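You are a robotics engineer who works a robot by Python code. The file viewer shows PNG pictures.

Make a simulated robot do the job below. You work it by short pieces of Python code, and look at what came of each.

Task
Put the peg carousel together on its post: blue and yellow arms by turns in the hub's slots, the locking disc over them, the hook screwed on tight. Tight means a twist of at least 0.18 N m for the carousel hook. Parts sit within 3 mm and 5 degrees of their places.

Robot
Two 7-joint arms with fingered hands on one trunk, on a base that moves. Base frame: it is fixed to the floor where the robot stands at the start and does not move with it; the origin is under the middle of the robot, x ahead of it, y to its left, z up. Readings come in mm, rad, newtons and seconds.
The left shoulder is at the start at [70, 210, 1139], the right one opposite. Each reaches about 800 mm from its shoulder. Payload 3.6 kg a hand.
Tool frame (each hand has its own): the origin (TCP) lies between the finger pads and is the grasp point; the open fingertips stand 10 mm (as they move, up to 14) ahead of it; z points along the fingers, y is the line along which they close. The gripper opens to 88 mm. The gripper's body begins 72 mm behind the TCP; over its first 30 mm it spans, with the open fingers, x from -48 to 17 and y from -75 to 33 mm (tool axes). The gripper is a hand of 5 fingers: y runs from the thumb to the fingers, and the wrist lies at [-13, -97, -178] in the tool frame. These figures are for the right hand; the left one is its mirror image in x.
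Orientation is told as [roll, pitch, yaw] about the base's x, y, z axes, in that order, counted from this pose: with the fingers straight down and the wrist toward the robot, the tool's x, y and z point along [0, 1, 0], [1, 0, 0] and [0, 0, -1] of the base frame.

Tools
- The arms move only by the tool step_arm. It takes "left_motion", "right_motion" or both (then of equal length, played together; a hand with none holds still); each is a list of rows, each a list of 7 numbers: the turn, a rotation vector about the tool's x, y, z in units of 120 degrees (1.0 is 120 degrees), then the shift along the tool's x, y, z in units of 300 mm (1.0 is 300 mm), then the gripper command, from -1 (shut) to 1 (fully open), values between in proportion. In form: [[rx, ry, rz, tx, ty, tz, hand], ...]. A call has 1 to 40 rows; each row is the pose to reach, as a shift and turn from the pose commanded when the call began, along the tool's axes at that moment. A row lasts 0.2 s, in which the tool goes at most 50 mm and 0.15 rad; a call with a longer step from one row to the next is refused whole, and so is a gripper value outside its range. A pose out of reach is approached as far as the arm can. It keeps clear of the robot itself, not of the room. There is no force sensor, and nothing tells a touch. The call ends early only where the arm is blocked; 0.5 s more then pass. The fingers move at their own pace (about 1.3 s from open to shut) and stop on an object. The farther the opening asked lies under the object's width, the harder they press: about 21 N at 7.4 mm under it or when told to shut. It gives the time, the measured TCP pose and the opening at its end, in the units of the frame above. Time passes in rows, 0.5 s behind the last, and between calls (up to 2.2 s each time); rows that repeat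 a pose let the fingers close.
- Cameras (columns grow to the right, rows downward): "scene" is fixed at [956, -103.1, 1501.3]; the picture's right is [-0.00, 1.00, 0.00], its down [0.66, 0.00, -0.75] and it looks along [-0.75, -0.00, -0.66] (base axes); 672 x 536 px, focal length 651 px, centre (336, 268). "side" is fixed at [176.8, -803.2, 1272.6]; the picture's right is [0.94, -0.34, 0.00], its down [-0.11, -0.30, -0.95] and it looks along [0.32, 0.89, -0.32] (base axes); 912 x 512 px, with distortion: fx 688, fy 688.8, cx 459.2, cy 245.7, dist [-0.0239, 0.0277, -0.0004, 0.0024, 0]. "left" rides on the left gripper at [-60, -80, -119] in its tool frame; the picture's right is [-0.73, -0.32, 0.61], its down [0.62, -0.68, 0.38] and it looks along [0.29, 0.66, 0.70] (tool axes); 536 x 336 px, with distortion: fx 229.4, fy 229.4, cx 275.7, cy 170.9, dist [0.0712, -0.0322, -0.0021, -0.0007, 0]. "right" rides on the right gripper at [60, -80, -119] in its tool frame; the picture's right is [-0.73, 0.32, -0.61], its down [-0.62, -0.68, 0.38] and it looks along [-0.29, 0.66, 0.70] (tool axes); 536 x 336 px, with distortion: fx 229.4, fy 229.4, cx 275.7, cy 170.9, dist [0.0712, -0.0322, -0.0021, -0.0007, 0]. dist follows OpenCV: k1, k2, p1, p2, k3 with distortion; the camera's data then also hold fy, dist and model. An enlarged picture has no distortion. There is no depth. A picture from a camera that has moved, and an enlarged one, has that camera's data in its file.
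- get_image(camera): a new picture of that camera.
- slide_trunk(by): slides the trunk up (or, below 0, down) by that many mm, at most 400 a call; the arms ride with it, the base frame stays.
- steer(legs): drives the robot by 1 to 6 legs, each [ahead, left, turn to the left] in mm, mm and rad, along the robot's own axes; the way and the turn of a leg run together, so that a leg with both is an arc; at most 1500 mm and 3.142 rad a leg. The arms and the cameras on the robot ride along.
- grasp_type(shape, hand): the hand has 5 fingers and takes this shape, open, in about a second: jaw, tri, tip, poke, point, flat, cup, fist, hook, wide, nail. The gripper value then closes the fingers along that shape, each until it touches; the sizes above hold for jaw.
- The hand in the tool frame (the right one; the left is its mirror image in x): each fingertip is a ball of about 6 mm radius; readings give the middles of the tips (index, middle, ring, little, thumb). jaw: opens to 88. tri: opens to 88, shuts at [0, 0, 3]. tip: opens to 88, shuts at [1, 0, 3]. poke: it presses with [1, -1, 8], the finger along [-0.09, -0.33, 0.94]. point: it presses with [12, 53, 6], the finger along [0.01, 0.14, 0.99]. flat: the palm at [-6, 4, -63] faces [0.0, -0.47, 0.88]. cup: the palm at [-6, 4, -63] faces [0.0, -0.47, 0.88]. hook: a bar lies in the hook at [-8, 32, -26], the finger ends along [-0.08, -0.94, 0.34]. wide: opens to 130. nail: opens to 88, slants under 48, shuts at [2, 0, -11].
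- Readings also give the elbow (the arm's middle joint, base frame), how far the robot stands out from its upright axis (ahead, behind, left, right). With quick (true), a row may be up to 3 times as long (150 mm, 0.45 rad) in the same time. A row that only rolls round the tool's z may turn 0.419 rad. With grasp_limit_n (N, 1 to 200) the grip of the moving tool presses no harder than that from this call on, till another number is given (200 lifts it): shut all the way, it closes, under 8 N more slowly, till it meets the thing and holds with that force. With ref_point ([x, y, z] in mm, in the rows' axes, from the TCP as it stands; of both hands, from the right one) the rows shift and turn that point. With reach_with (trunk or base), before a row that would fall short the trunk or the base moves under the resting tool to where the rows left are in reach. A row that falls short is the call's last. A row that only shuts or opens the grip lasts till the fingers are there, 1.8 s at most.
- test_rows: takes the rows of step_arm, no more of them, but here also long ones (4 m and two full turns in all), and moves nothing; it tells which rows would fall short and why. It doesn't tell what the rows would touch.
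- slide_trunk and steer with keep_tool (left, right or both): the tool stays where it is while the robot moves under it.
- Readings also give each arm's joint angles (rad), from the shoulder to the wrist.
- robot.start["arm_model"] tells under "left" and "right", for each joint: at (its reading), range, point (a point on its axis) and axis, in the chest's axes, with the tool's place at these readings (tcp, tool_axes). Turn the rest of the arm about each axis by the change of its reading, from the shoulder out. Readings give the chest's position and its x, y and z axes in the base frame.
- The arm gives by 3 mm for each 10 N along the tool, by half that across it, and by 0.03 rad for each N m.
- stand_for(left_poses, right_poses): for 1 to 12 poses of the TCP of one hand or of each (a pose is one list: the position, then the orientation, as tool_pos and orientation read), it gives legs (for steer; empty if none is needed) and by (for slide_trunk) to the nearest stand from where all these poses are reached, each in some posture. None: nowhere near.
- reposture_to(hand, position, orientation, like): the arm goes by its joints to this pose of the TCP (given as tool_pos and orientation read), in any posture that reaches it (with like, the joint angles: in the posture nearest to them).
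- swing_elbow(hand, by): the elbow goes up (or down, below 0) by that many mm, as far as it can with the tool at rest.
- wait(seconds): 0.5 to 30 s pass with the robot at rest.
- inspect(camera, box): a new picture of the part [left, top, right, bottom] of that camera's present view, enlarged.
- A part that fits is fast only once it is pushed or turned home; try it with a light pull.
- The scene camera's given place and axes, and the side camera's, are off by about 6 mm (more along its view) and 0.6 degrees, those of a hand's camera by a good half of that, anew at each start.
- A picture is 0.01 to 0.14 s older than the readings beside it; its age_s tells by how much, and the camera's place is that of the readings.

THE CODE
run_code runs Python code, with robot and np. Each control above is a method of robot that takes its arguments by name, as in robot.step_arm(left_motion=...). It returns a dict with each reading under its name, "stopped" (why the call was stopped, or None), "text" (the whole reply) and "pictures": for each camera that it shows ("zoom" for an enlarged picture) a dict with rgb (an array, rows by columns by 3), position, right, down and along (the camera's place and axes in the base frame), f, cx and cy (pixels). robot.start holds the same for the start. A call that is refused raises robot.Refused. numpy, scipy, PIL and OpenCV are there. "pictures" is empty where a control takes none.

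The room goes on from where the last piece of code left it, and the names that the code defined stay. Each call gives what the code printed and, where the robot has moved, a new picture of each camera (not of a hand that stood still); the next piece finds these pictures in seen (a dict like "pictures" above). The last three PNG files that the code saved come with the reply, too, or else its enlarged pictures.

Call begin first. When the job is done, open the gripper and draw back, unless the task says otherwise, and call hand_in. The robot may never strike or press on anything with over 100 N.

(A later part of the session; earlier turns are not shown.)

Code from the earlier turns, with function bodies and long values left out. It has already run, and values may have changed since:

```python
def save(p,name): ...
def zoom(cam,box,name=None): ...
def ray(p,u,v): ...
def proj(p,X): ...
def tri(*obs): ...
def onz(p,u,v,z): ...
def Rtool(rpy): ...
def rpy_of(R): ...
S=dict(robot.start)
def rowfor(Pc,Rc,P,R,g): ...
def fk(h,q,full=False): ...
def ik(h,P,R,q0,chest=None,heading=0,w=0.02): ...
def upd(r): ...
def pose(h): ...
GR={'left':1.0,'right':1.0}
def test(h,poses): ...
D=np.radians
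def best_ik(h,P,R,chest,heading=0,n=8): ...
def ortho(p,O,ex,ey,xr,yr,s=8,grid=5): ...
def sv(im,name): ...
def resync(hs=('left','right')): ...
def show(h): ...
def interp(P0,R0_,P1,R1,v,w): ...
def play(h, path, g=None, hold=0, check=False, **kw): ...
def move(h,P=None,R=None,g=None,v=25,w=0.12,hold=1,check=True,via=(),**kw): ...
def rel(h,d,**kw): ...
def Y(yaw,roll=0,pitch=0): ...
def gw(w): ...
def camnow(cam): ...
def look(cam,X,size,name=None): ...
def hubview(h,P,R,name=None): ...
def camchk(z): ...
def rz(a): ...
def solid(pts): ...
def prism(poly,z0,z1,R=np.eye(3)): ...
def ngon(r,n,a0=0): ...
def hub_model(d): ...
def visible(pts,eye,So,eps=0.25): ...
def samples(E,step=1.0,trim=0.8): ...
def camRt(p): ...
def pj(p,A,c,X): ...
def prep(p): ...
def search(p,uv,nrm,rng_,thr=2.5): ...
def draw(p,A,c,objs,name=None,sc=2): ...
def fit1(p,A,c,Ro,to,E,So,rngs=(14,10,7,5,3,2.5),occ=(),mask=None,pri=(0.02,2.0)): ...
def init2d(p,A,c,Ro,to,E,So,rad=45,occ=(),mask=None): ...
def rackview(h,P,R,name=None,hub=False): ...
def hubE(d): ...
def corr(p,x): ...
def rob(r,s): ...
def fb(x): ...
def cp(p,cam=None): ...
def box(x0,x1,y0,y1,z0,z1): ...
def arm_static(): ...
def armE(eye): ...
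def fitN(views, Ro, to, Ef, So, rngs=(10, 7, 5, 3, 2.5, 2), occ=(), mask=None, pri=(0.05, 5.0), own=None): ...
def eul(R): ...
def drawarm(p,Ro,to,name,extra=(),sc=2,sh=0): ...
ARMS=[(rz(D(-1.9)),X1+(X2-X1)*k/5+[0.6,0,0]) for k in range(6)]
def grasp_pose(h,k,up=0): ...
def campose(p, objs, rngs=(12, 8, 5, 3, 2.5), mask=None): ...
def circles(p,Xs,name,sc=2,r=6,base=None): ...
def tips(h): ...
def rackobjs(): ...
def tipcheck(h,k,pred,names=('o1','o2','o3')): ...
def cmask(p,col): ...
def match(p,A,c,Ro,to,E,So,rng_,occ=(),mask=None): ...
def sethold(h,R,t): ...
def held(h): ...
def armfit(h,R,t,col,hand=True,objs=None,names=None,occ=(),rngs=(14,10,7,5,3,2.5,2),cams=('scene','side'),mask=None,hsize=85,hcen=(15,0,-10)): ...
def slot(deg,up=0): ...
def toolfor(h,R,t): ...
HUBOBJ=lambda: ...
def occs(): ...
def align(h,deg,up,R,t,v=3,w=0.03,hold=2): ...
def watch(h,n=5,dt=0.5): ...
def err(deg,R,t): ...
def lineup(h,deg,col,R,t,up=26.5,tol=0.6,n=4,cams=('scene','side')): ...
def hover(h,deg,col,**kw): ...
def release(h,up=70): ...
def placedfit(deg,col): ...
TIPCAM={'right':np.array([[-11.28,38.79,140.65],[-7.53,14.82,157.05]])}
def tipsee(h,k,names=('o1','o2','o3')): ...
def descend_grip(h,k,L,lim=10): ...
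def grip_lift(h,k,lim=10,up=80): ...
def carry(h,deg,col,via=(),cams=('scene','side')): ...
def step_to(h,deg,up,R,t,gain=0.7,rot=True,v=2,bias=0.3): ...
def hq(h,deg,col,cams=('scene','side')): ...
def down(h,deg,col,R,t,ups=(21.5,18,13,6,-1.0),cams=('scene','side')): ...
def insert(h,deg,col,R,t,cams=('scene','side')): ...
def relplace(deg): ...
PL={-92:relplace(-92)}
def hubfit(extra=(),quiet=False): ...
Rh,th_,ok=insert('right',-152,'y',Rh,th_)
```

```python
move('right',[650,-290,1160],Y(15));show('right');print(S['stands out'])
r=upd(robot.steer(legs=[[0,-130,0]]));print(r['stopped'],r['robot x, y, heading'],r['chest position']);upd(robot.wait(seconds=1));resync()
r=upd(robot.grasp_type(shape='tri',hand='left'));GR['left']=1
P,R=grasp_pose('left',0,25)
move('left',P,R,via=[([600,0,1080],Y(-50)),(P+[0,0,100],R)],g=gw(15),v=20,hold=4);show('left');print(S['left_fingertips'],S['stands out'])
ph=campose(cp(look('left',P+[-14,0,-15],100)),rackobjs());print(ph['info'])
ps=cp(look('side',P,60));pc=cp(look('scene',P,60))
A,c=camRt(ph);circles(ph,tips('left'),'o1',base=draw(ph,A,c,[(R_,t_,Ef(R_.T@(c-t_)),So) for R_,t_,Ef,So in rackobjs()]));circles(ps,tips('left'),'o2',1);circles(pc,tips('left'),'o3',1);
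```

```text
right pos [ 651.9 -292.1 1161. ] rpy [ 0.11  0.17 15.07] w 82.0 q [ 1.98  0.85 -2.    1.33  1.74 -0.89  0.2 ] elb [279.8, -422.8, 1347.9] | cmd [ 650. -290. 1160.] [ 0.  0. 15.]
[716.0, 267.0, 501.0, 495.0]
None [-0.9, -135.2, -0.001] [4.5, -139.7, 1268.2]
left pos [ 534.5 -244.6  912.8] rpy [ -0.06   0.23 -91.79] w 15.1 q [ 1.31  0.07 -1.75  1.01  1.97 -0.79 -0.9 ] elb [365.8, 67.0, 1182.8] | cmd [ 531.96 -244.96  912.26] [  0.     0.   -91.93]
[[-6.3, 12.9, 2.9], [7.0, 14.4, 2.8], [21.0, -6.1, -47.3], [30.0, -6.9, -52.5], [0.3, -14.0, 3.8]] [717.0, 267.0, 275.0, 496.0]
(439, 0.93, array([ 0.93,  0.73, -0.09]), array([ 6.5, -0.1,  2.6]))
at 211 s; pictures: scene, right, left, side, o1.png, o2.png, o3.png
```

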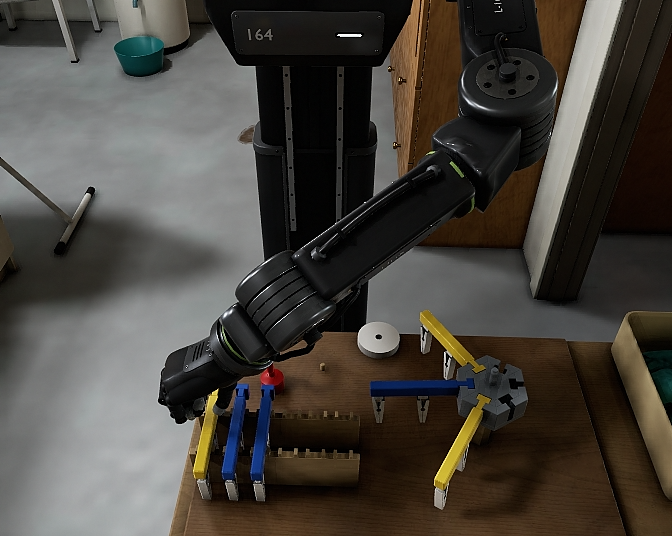

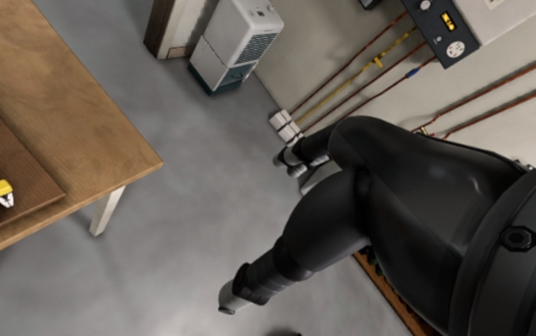

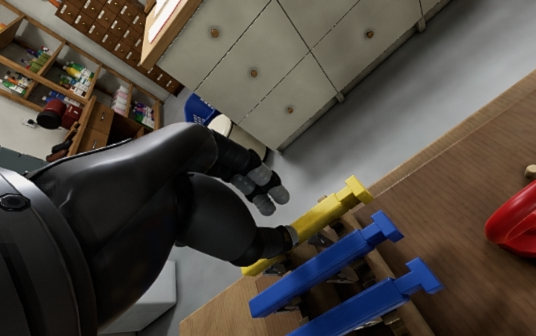

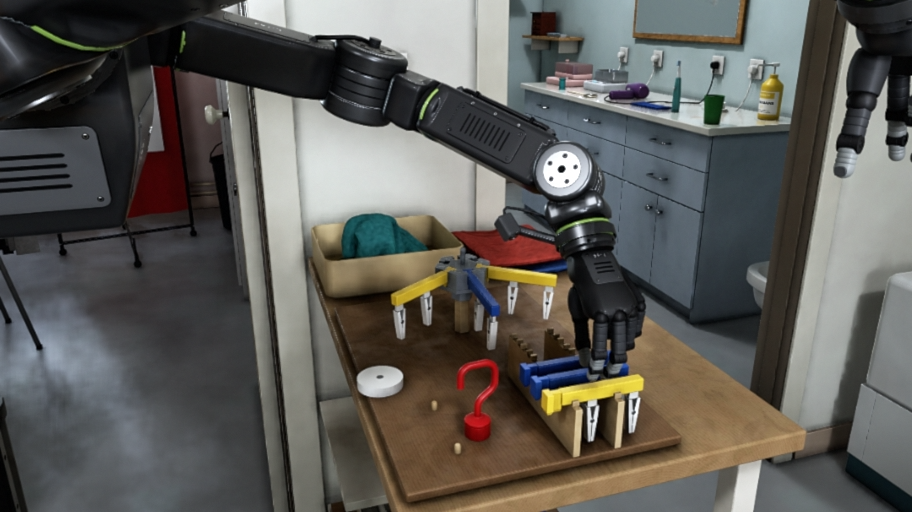

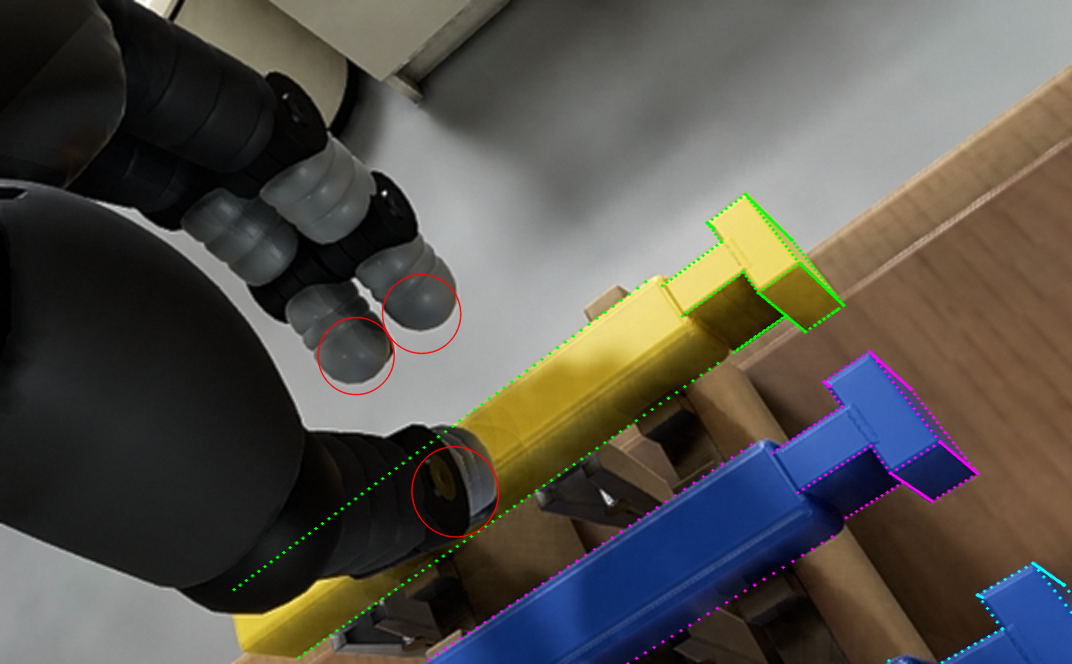

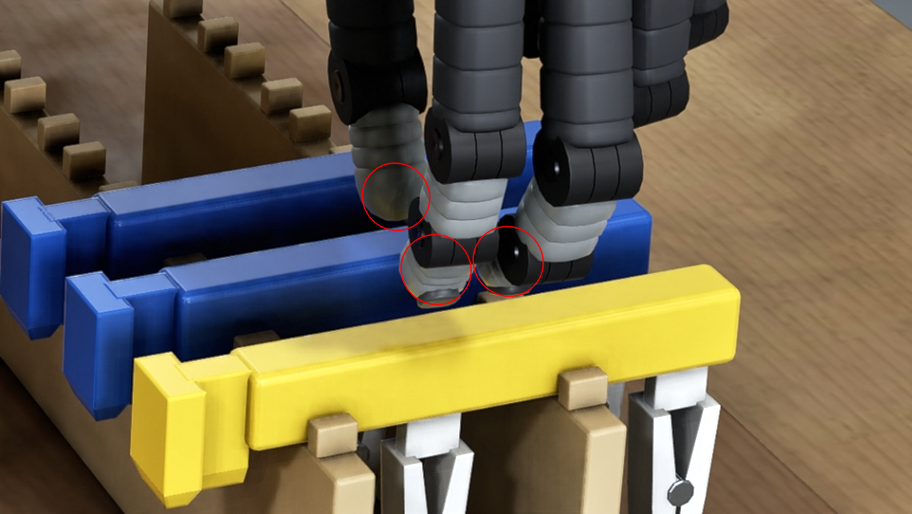

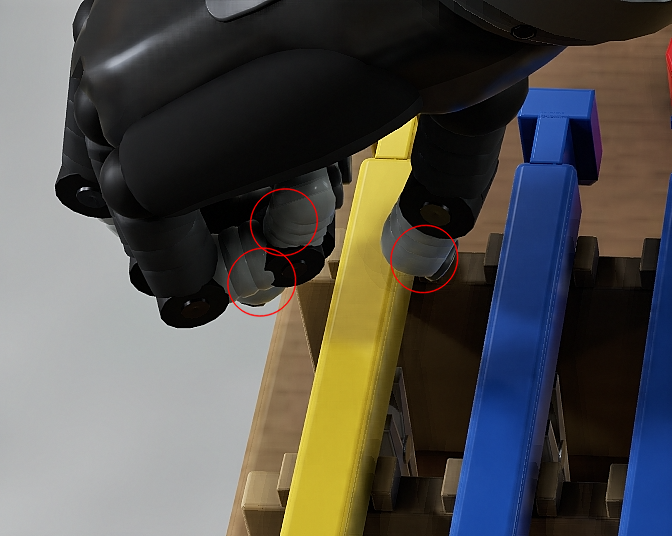

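```python
Ra,ta=ARMS[0]
th,e=tri((ph,452/2,474/2),(ps,390,188),(pc,416,243));print('thumb',Ra.T@(th-ta),e)
ix,e=tri((ph,419/2,293/2),(ps,437,269));print('index',Ra.T@(ix-ta),e)
A,c=camRt(ph);TIPCAM['left']=np.array([A@(th-c),A@(ix-c)]);print(TIPCAM)
L=(np.array([th,ix])-ta)@Ra
rel('left',rz(D(-1.9))@np.array([47.5-L[0][0],13.6-L[0][1],0]));rel('left',[0,0,-L[0][2]+7],v=4,hold=2)
L,ph,ps,pc=tipsee('left',0)
```

```text
thumb [48.94 12.93 21.62] [0.17, 0.25, 0.34]
index [ 42.76 -15.15  21.01] [0.24, 0.24]
{'right': array([[-11.28,  38.79, 140.65],
       [ -7.53,  14.82, 157.05]]), 'left': array([[  8.14,  41.01, 145.55],
       [  3.91,  18.25, 162.61]])}
(461, 0.87, array([ 0.18,  0.76, -0.75]), array([5.8, 1.2, 0.2])) 
thumb,index in arm frame [45.88 13.29  6.96] [ 39.75 -14.8    6.33] [[-6.3, 12.9, 2.9], [7.0, 14.4, 2.8], [21.0, -6.1, -47.3], [30.0, -6.9, -52.5], [0.3, -14.0, 3.8]]
at 212 s; pictures: scene, left, side, o1.png, o2.png, o3.png
```

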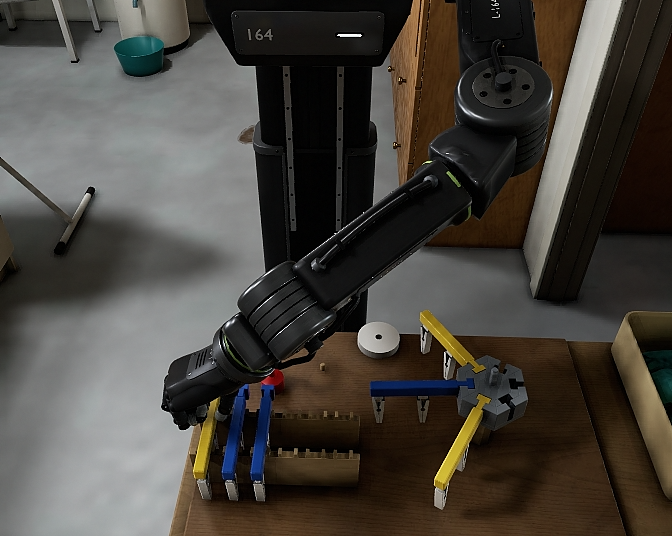

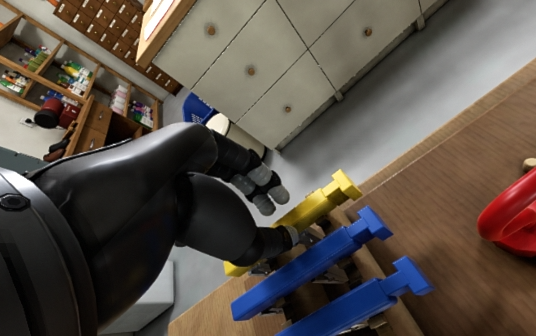

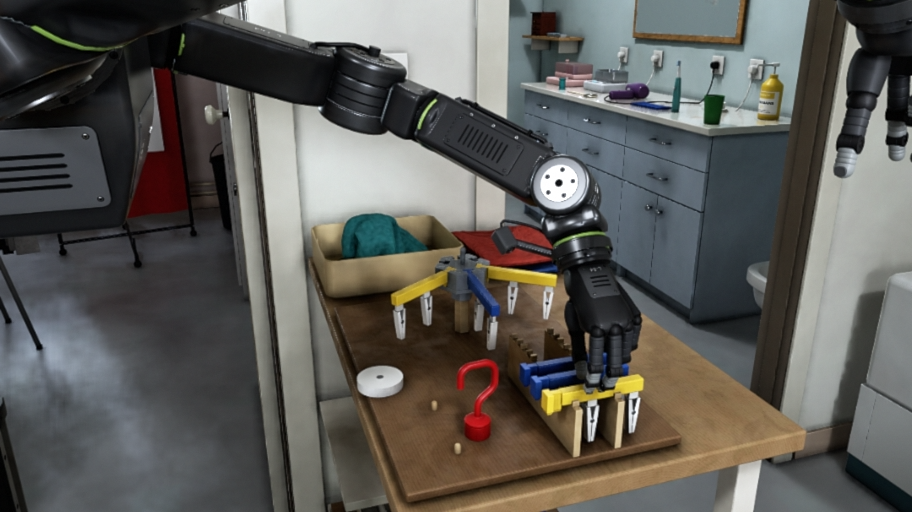

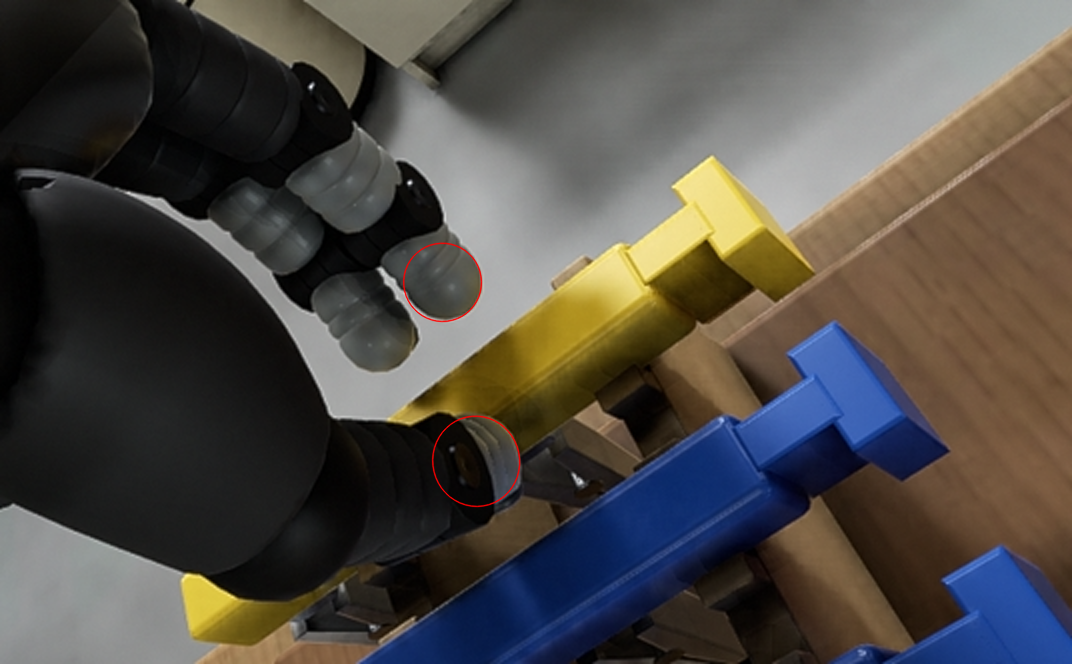

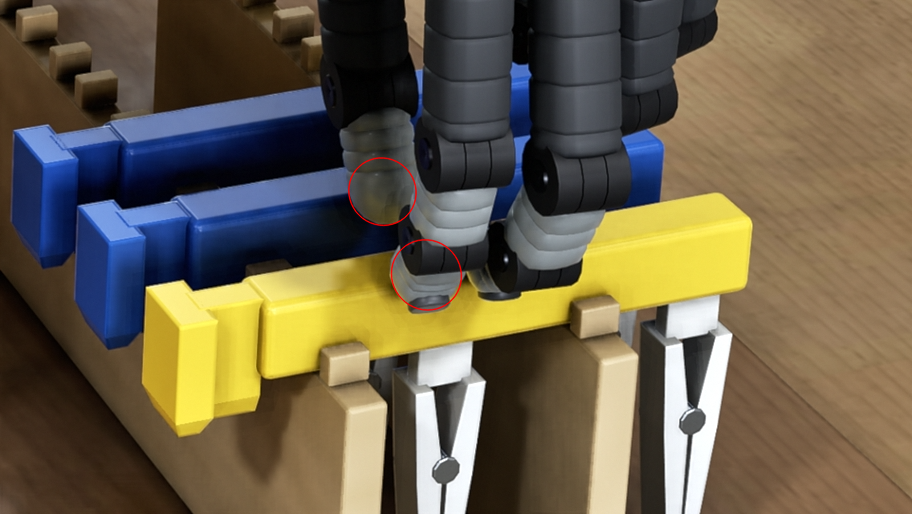

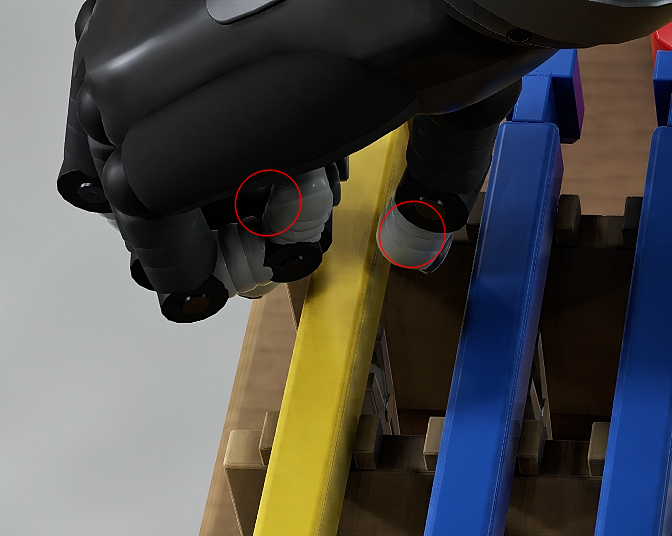

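```python
L=descend_grip('left',0,L)
if abs(abs(L[0][1])-13.6)<1.3 and -8<L[0][2]<-5: Rh,th_=grip_lift('left',0)
```

```text
(459, 0.82, array([-0.46,  0.78, -0.94]), array([5.2, 1.1, 0.3])) 
thumb,index in arm frame [47.23 12.78  2.17] [ 41.08 -15.31   1.55] [[-6.3, 12.9, 2.9], [7.0, 14.4, 2.8], [21.0, -6.1, -47.3], [30.0, -6.9, -52.5], [0.3, -14.0, 3.8]]
(445, 0.78, array([ 1.08, -2.08, -2.27]), array([ 4.9, -1.8,  2.7])) 
thumb,index in arm frame [47.17 12.7  -9.14] [ 41.01 -15.38  -9.78] [[-6.3, 12.9, 2.9], [7.0, 14.4, 2.8], [21.0, -6.1, -47.3], [30.0, -6.9, -52.5], [0.3, -14.0, 3.8]]
at 215 s; pictures: scene, left, side, o1.png, o2.png, o3.png
```

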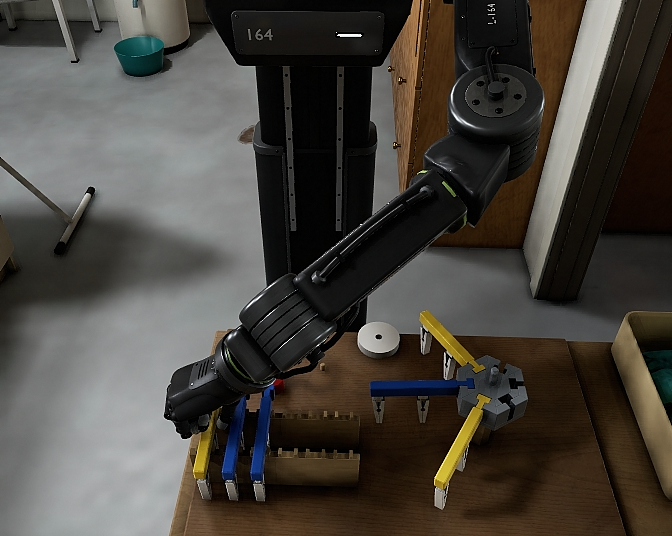

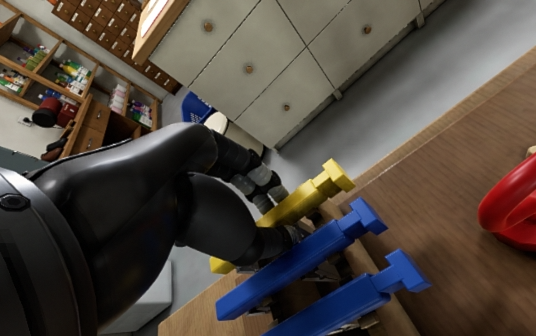

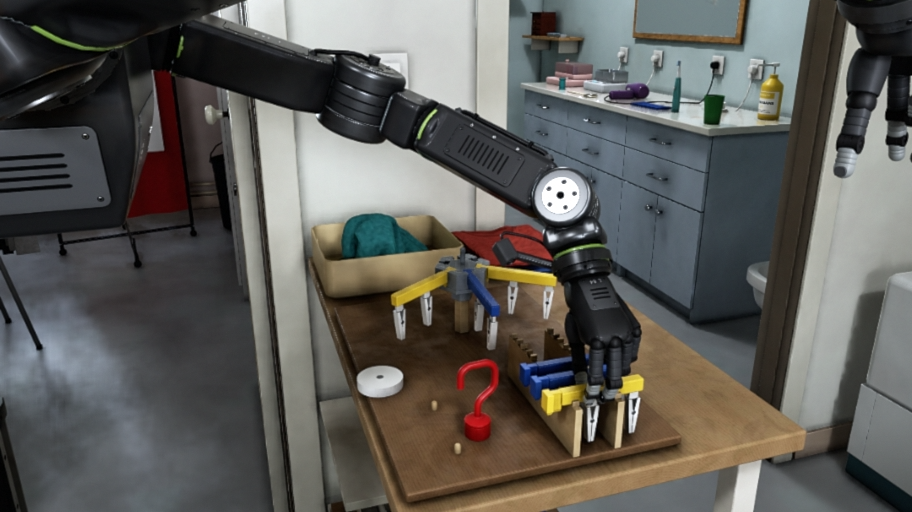

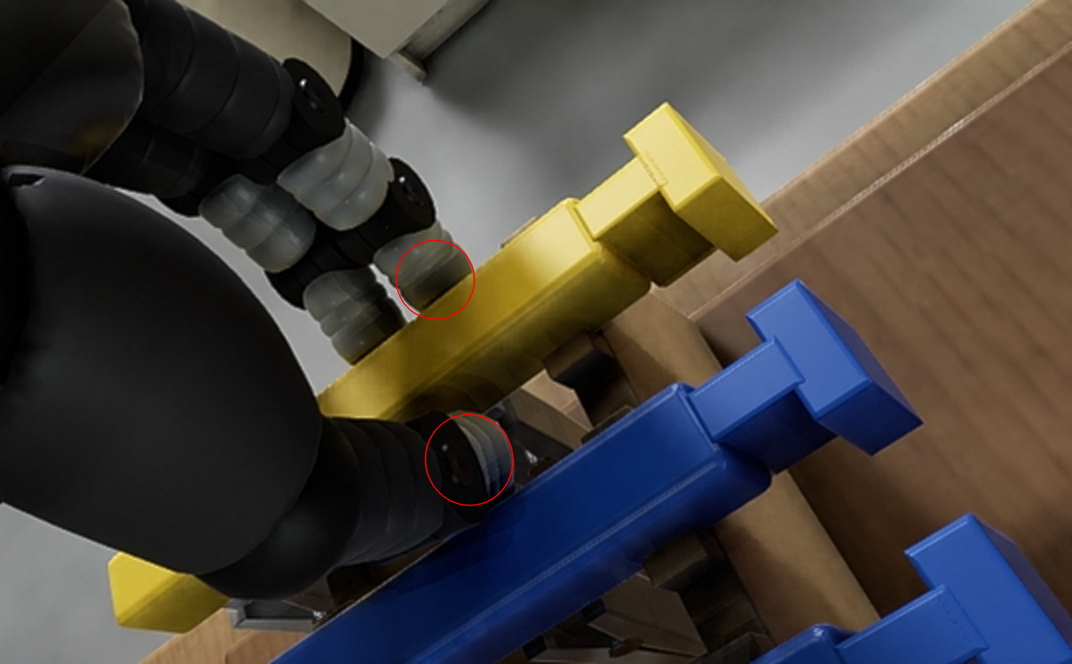

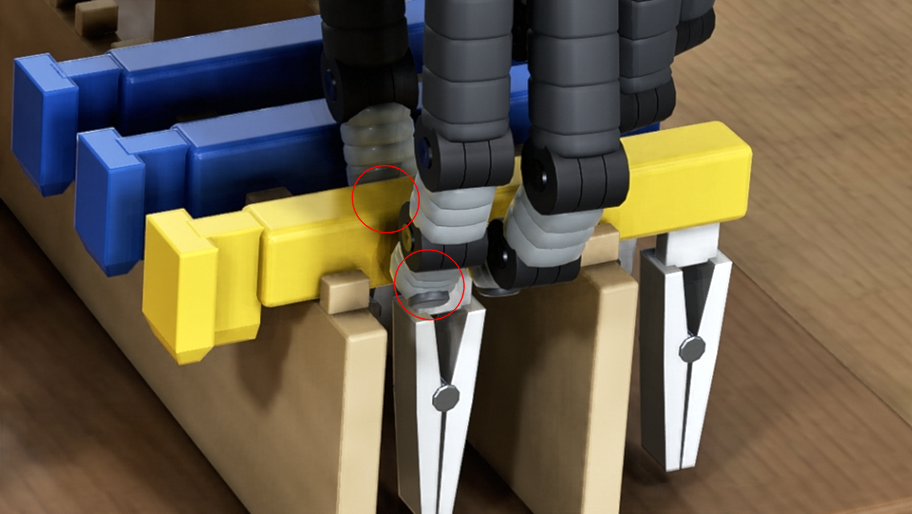

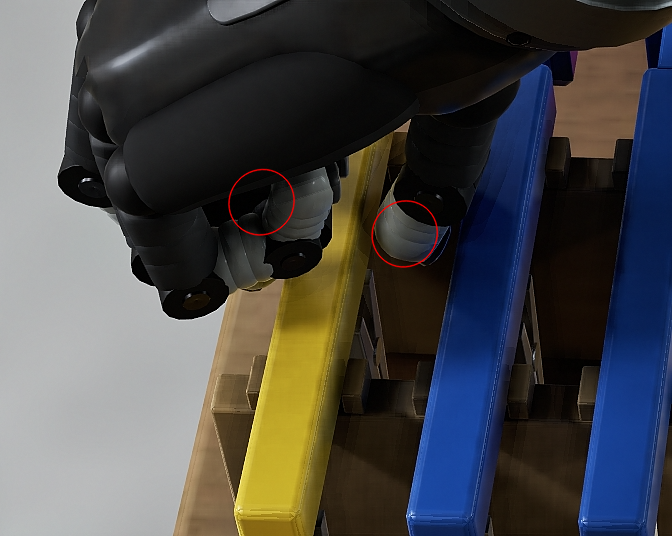

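```python
Rh,th_=grip_lift('left',0)
```

```text
left pos [ 531.8 -243.5  884.3] rpy [ -0.06   0.11 -91.79] w 8.6 q [ 1.25  0.05 -1.74  0.94  1.96 -0.78 -0.96] elb [360.6, 59.4, 1164.9] | cmd [ 532.2  -243.41  882.51] [  0.     0.   -91.93]
[[-8.0, 9.1, 3.3], [6.0, 9.6, 3.3], [20.8, -5.9, -52.9], [29.8, -7.0, -57.5], [0.3, -9.8, 1.4]]
left pos [ 533.1 -243.1  965.3] rpy [ -0.06   0.23 -91.79] w 8.5 q [ 1.43  0.12 -1.76  1.13  1.99 -0.81 -0.8 ] elb [373.8, 76.8, 1217.5] | cmd [ 532.2  -243.41  962.51] [  0.     0.   -91.93]
[[-8.0, 9.1, 3.3], [6.0, 9.6, 3.3], [21.2, -4.1, -55.1], [31.4, -4.7, -59.6], [0.3, -9.8, 1.4]]
arm [ 484.74 -244.14  973.39] [ 0.79  1.73 -1.82] [(70, 0.32), (218, 0.63), (184, 0.61)] sh [ 0.49 -1.7  -0.58] sd [0.04 0.08 0.05 0.23 0.04 0.05] | vs expected [ 0.75 -0.8   3.12] [1.64 1.54 0.11]
at 220 s; pictures: scene, left, side, o1.png, o2.png, o3.png
```

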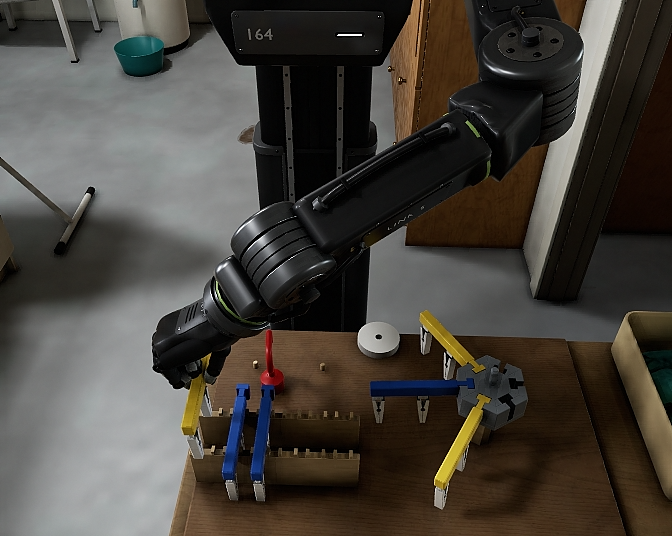

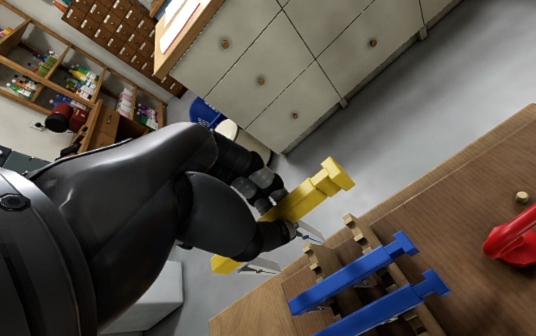

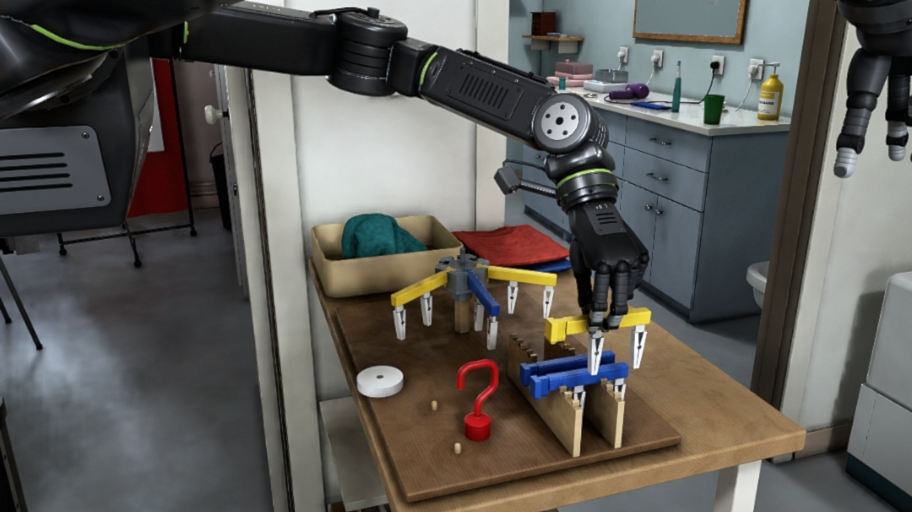

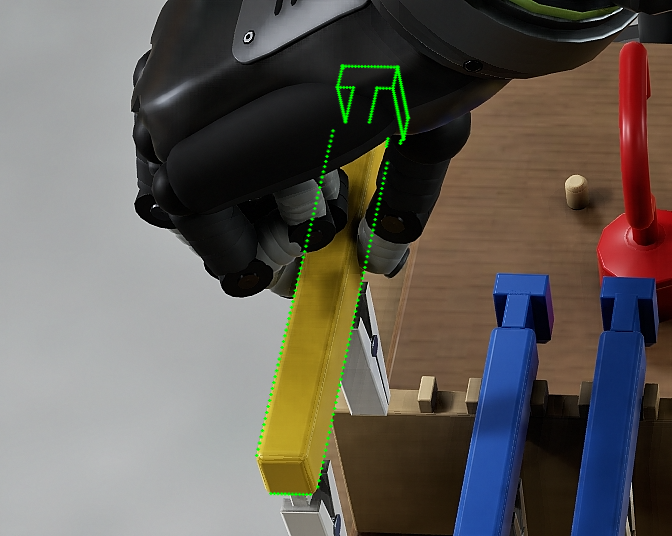

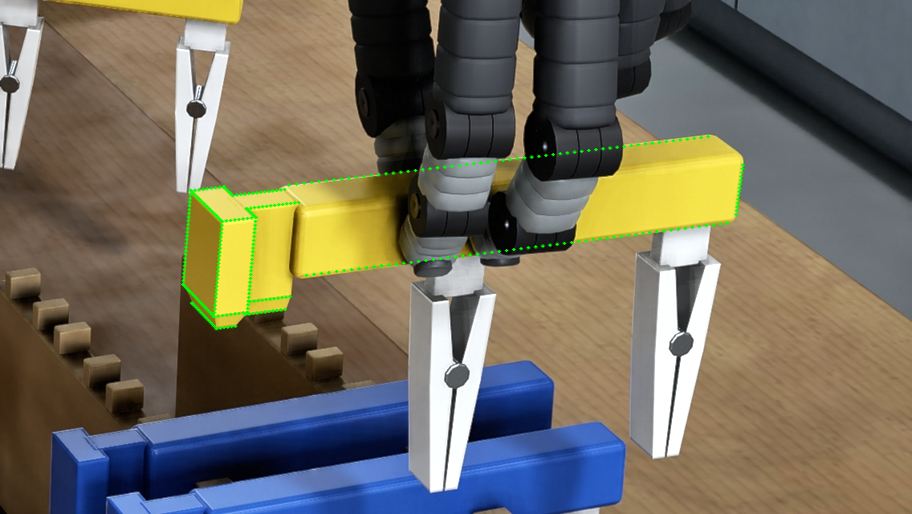

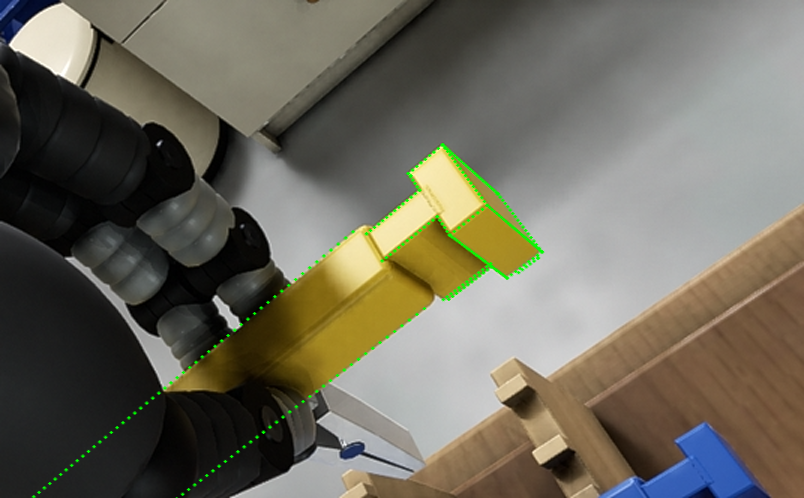

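```python
rel('left',[0,0,65],v=15,hold=0)
Rh,th_=carry('left',88,'y',via=[toolfor('left',*slot(28,115)),toolfor('left',*slot(88,115))]);print(S['stands out'])
```

```text
left pos [505.8 141.7 950.1] rpy [ 3.67 -0.17 -2.01] w 6.0 q [ 1.54  1.13 -2.02  2.01  0.64 -0.88  1.26] elb [221.4, 338.3, 1251.6] | cmd [504.83 140.07 948.34] [ 3.59 -0.32 -2.06]
[[-6.8, 9.3, 3.7], [6.2, 9.4, 2.6], [21.2, -4.1, -55.1], [31.4, -4.7, -59.6], [-0.5, -11.3, 3.7]]
hub [ 0.01 -1.39  0.27] [ 1.8  -0.19  0.04] [(611, 0.9), (546, 0.8)]
cam by hub [ 0.3  -0.41 -0.32] [-0.08 -0.17  0.06] [(624, 0.93)]
fit [(217, 0.66), (189, 0.7), (188, 0.71)] sh [ 0.04  0.16 -0.15] sd [0.04 0.03 0.04 0.04] vs expected [-3.56  0.52 -4.11] [ 1.59  0.74 -0.58]
IN SLOT FRAME: top [ 0.26  2.87 29.94] tip [0.89 3.38 7.96] rpy [ 1.36 -1.62 -0.69]
[716.0, 267.0, 550.0, 495.0]
at 232 s; pictures: scene, left, side, o1.png, o2.png, o3.png
```

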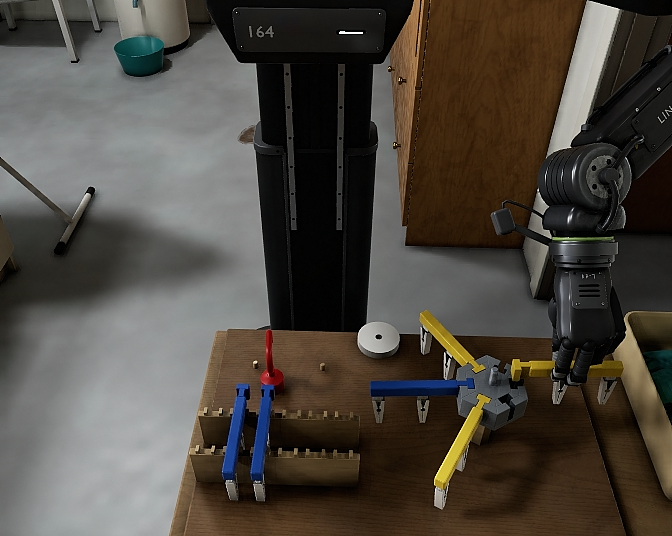

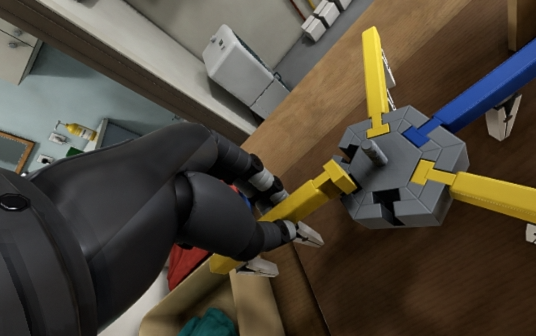

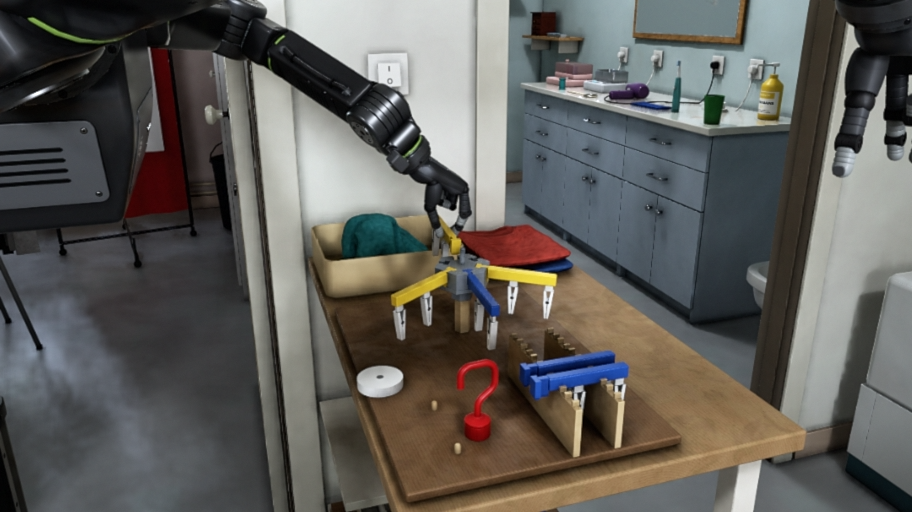

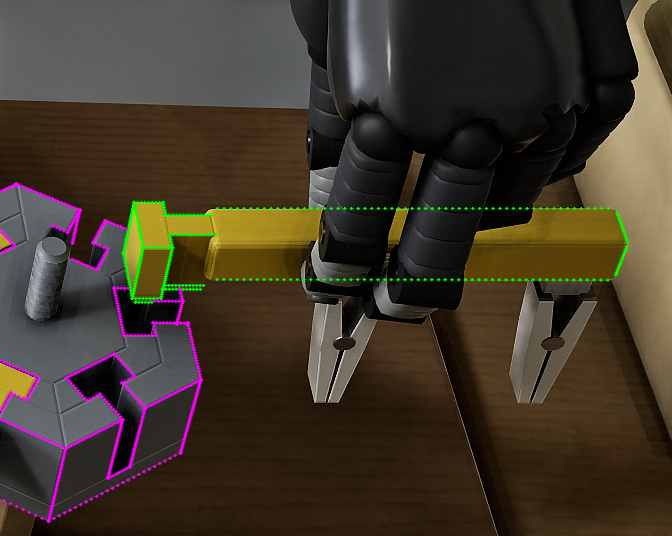

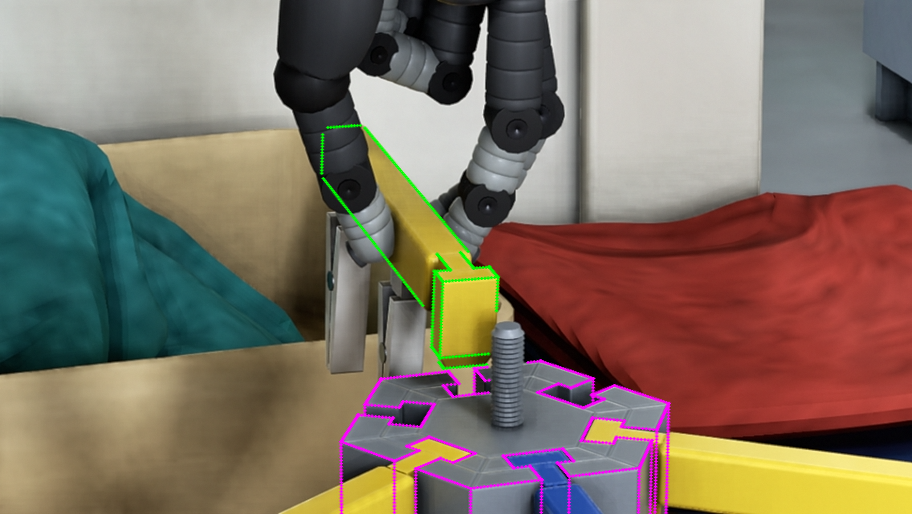

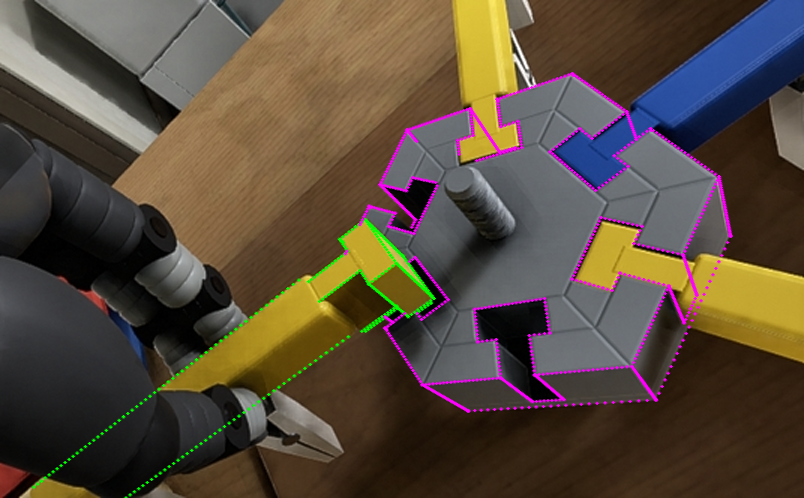

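```python
Rh,th_,ok=insert('left',88,'y',Rh,th_);print(ok);show('left')
```

```text
top [ 0.09  0.03 26.98] tip [0.17 0.07 4.98] rpy [ 0.1  -0.2  -0.19] | hub [ 0.   -1.39  0.25] [ 1.81 -0.19  0.03] [ | fit [(214, 0.64), (178, 0.69), (192, 0.7)] 
top [-1.32 -0.18 22.24] tip [-1.29 -0.19  0.24] rpy [-0.02 -0.06 -0.3 ] | hub [ 0.01 -1.45  0.25] [ 1.91 -0.15  0.03] [ | fit [(205, 0.64), (162, 0.66), (179, 0.67)] 
top [ 0.51 -0.15 19.63] tip [-0.26 -0.21 -2.36] rpy [-0.18  2.   -0.67] | hub [ 0.07 -1.47  0.27] [ 1.96 -0.07  0.01] [ | fit [(178, 0.65), (136, 0.66), (152, 0.67)] 
top [-0.17  0.19 10.43] tip [  0.52   0.51 -11.56] rpy [ 0.83 -1.8  -0.32] | hub [-0.15 -1.43  0.26] [ 1.9  -0.17  0.05] [ | fit [(151, 0.6), (116, 0.6), (121, 0.65)] 
stopped at 13
False
left pos [506.5 141.3 930.1] rpy [ 3.72 -1.32 -0.97] w 6.6 q [ 1.48  1.11 -2.    1.98  0.55 -0.87  1.33] elb [228.1, 335.2, 1240.8] | cmd [506.92 141.44 928.89] [ 3.88 -1.31 -1.04]
at 236 s; pictures: scene, left, side, o1.png, o2.png, o3.png
```

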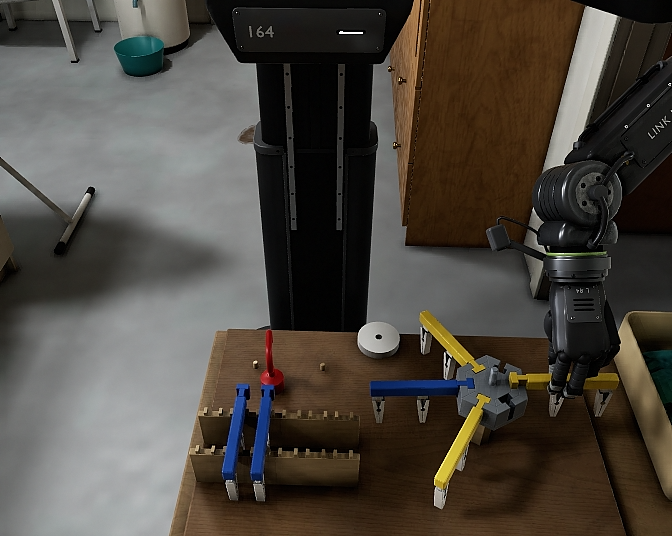

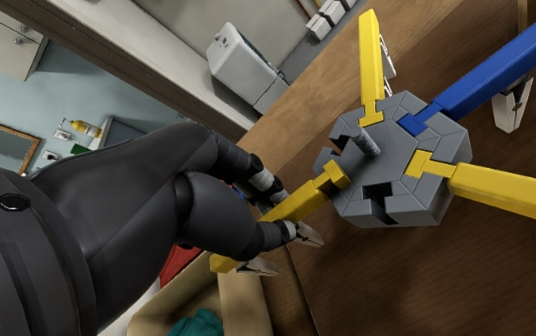

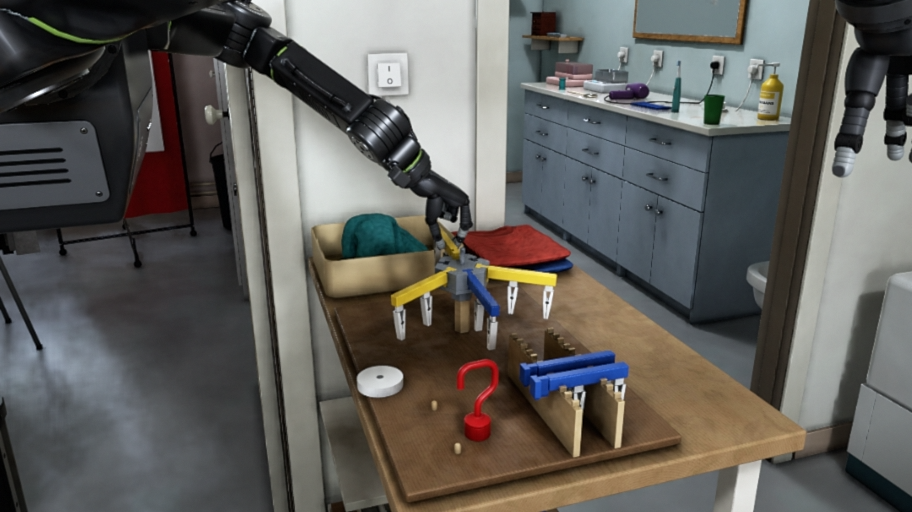

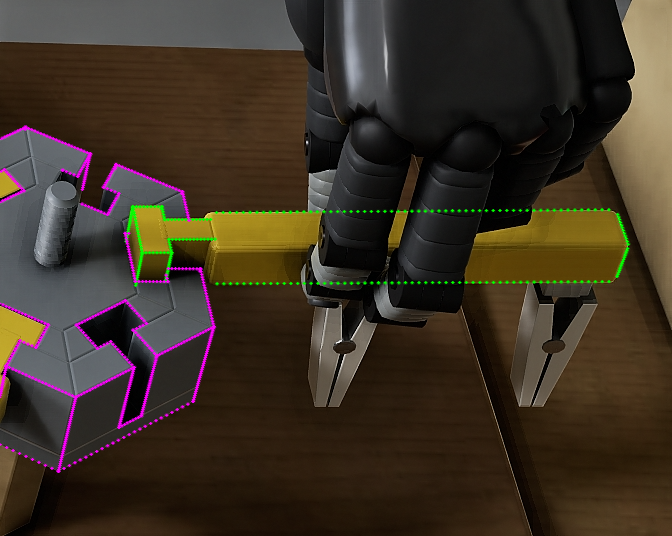

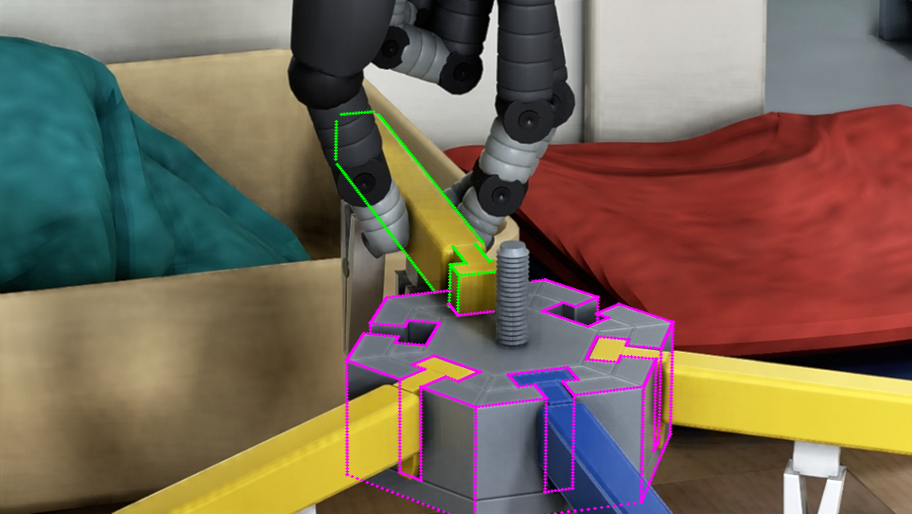

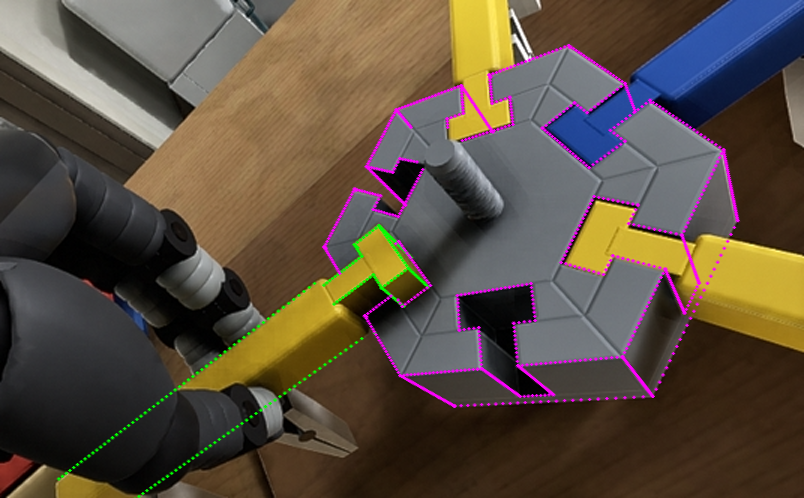

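```python
Rh,th_,ok=down('left',88,'y',Rh,th_,ups=(5,-1));print(ok);show('left')
```

```text
top [ 0.76 -0.09  7.09] tip [ -0.15  -0.29 -14.89] rpy [-0.48  2.37  0.43] | hub [-0.05 -1.44  0.27] [ 1.94 -0.03  0.02] [ | fit [(140, 0.58), (96, 0.61), (110, 0.64)] 
top [ 0.39 -0.08 -0.28] tip [  0.36  -0.45 -22.27] rpy [-0.97  0.09  1.89] | hub [ 0.41 -1.29  0.29] [ 1.72  0.37 -0.33] [ | fit [(94, 0.65), (49, 0.46), (60, 0.49)] 
True
left pos [506.2 143.4 918. ] rpy [ 4.18 -1.66 -1.2 ] w 7.6 q [ 1.44  1.1  -2.    1.96  0.5  -0.86  1.36] elb [231.7, 329.9, 1234.2] | cmd [507.08 141.96 915.76] [ 4.32 -1.58 -1.17]
at 239 s; pictures: scene, left, side, o1.png, o2.png, o3.png
```

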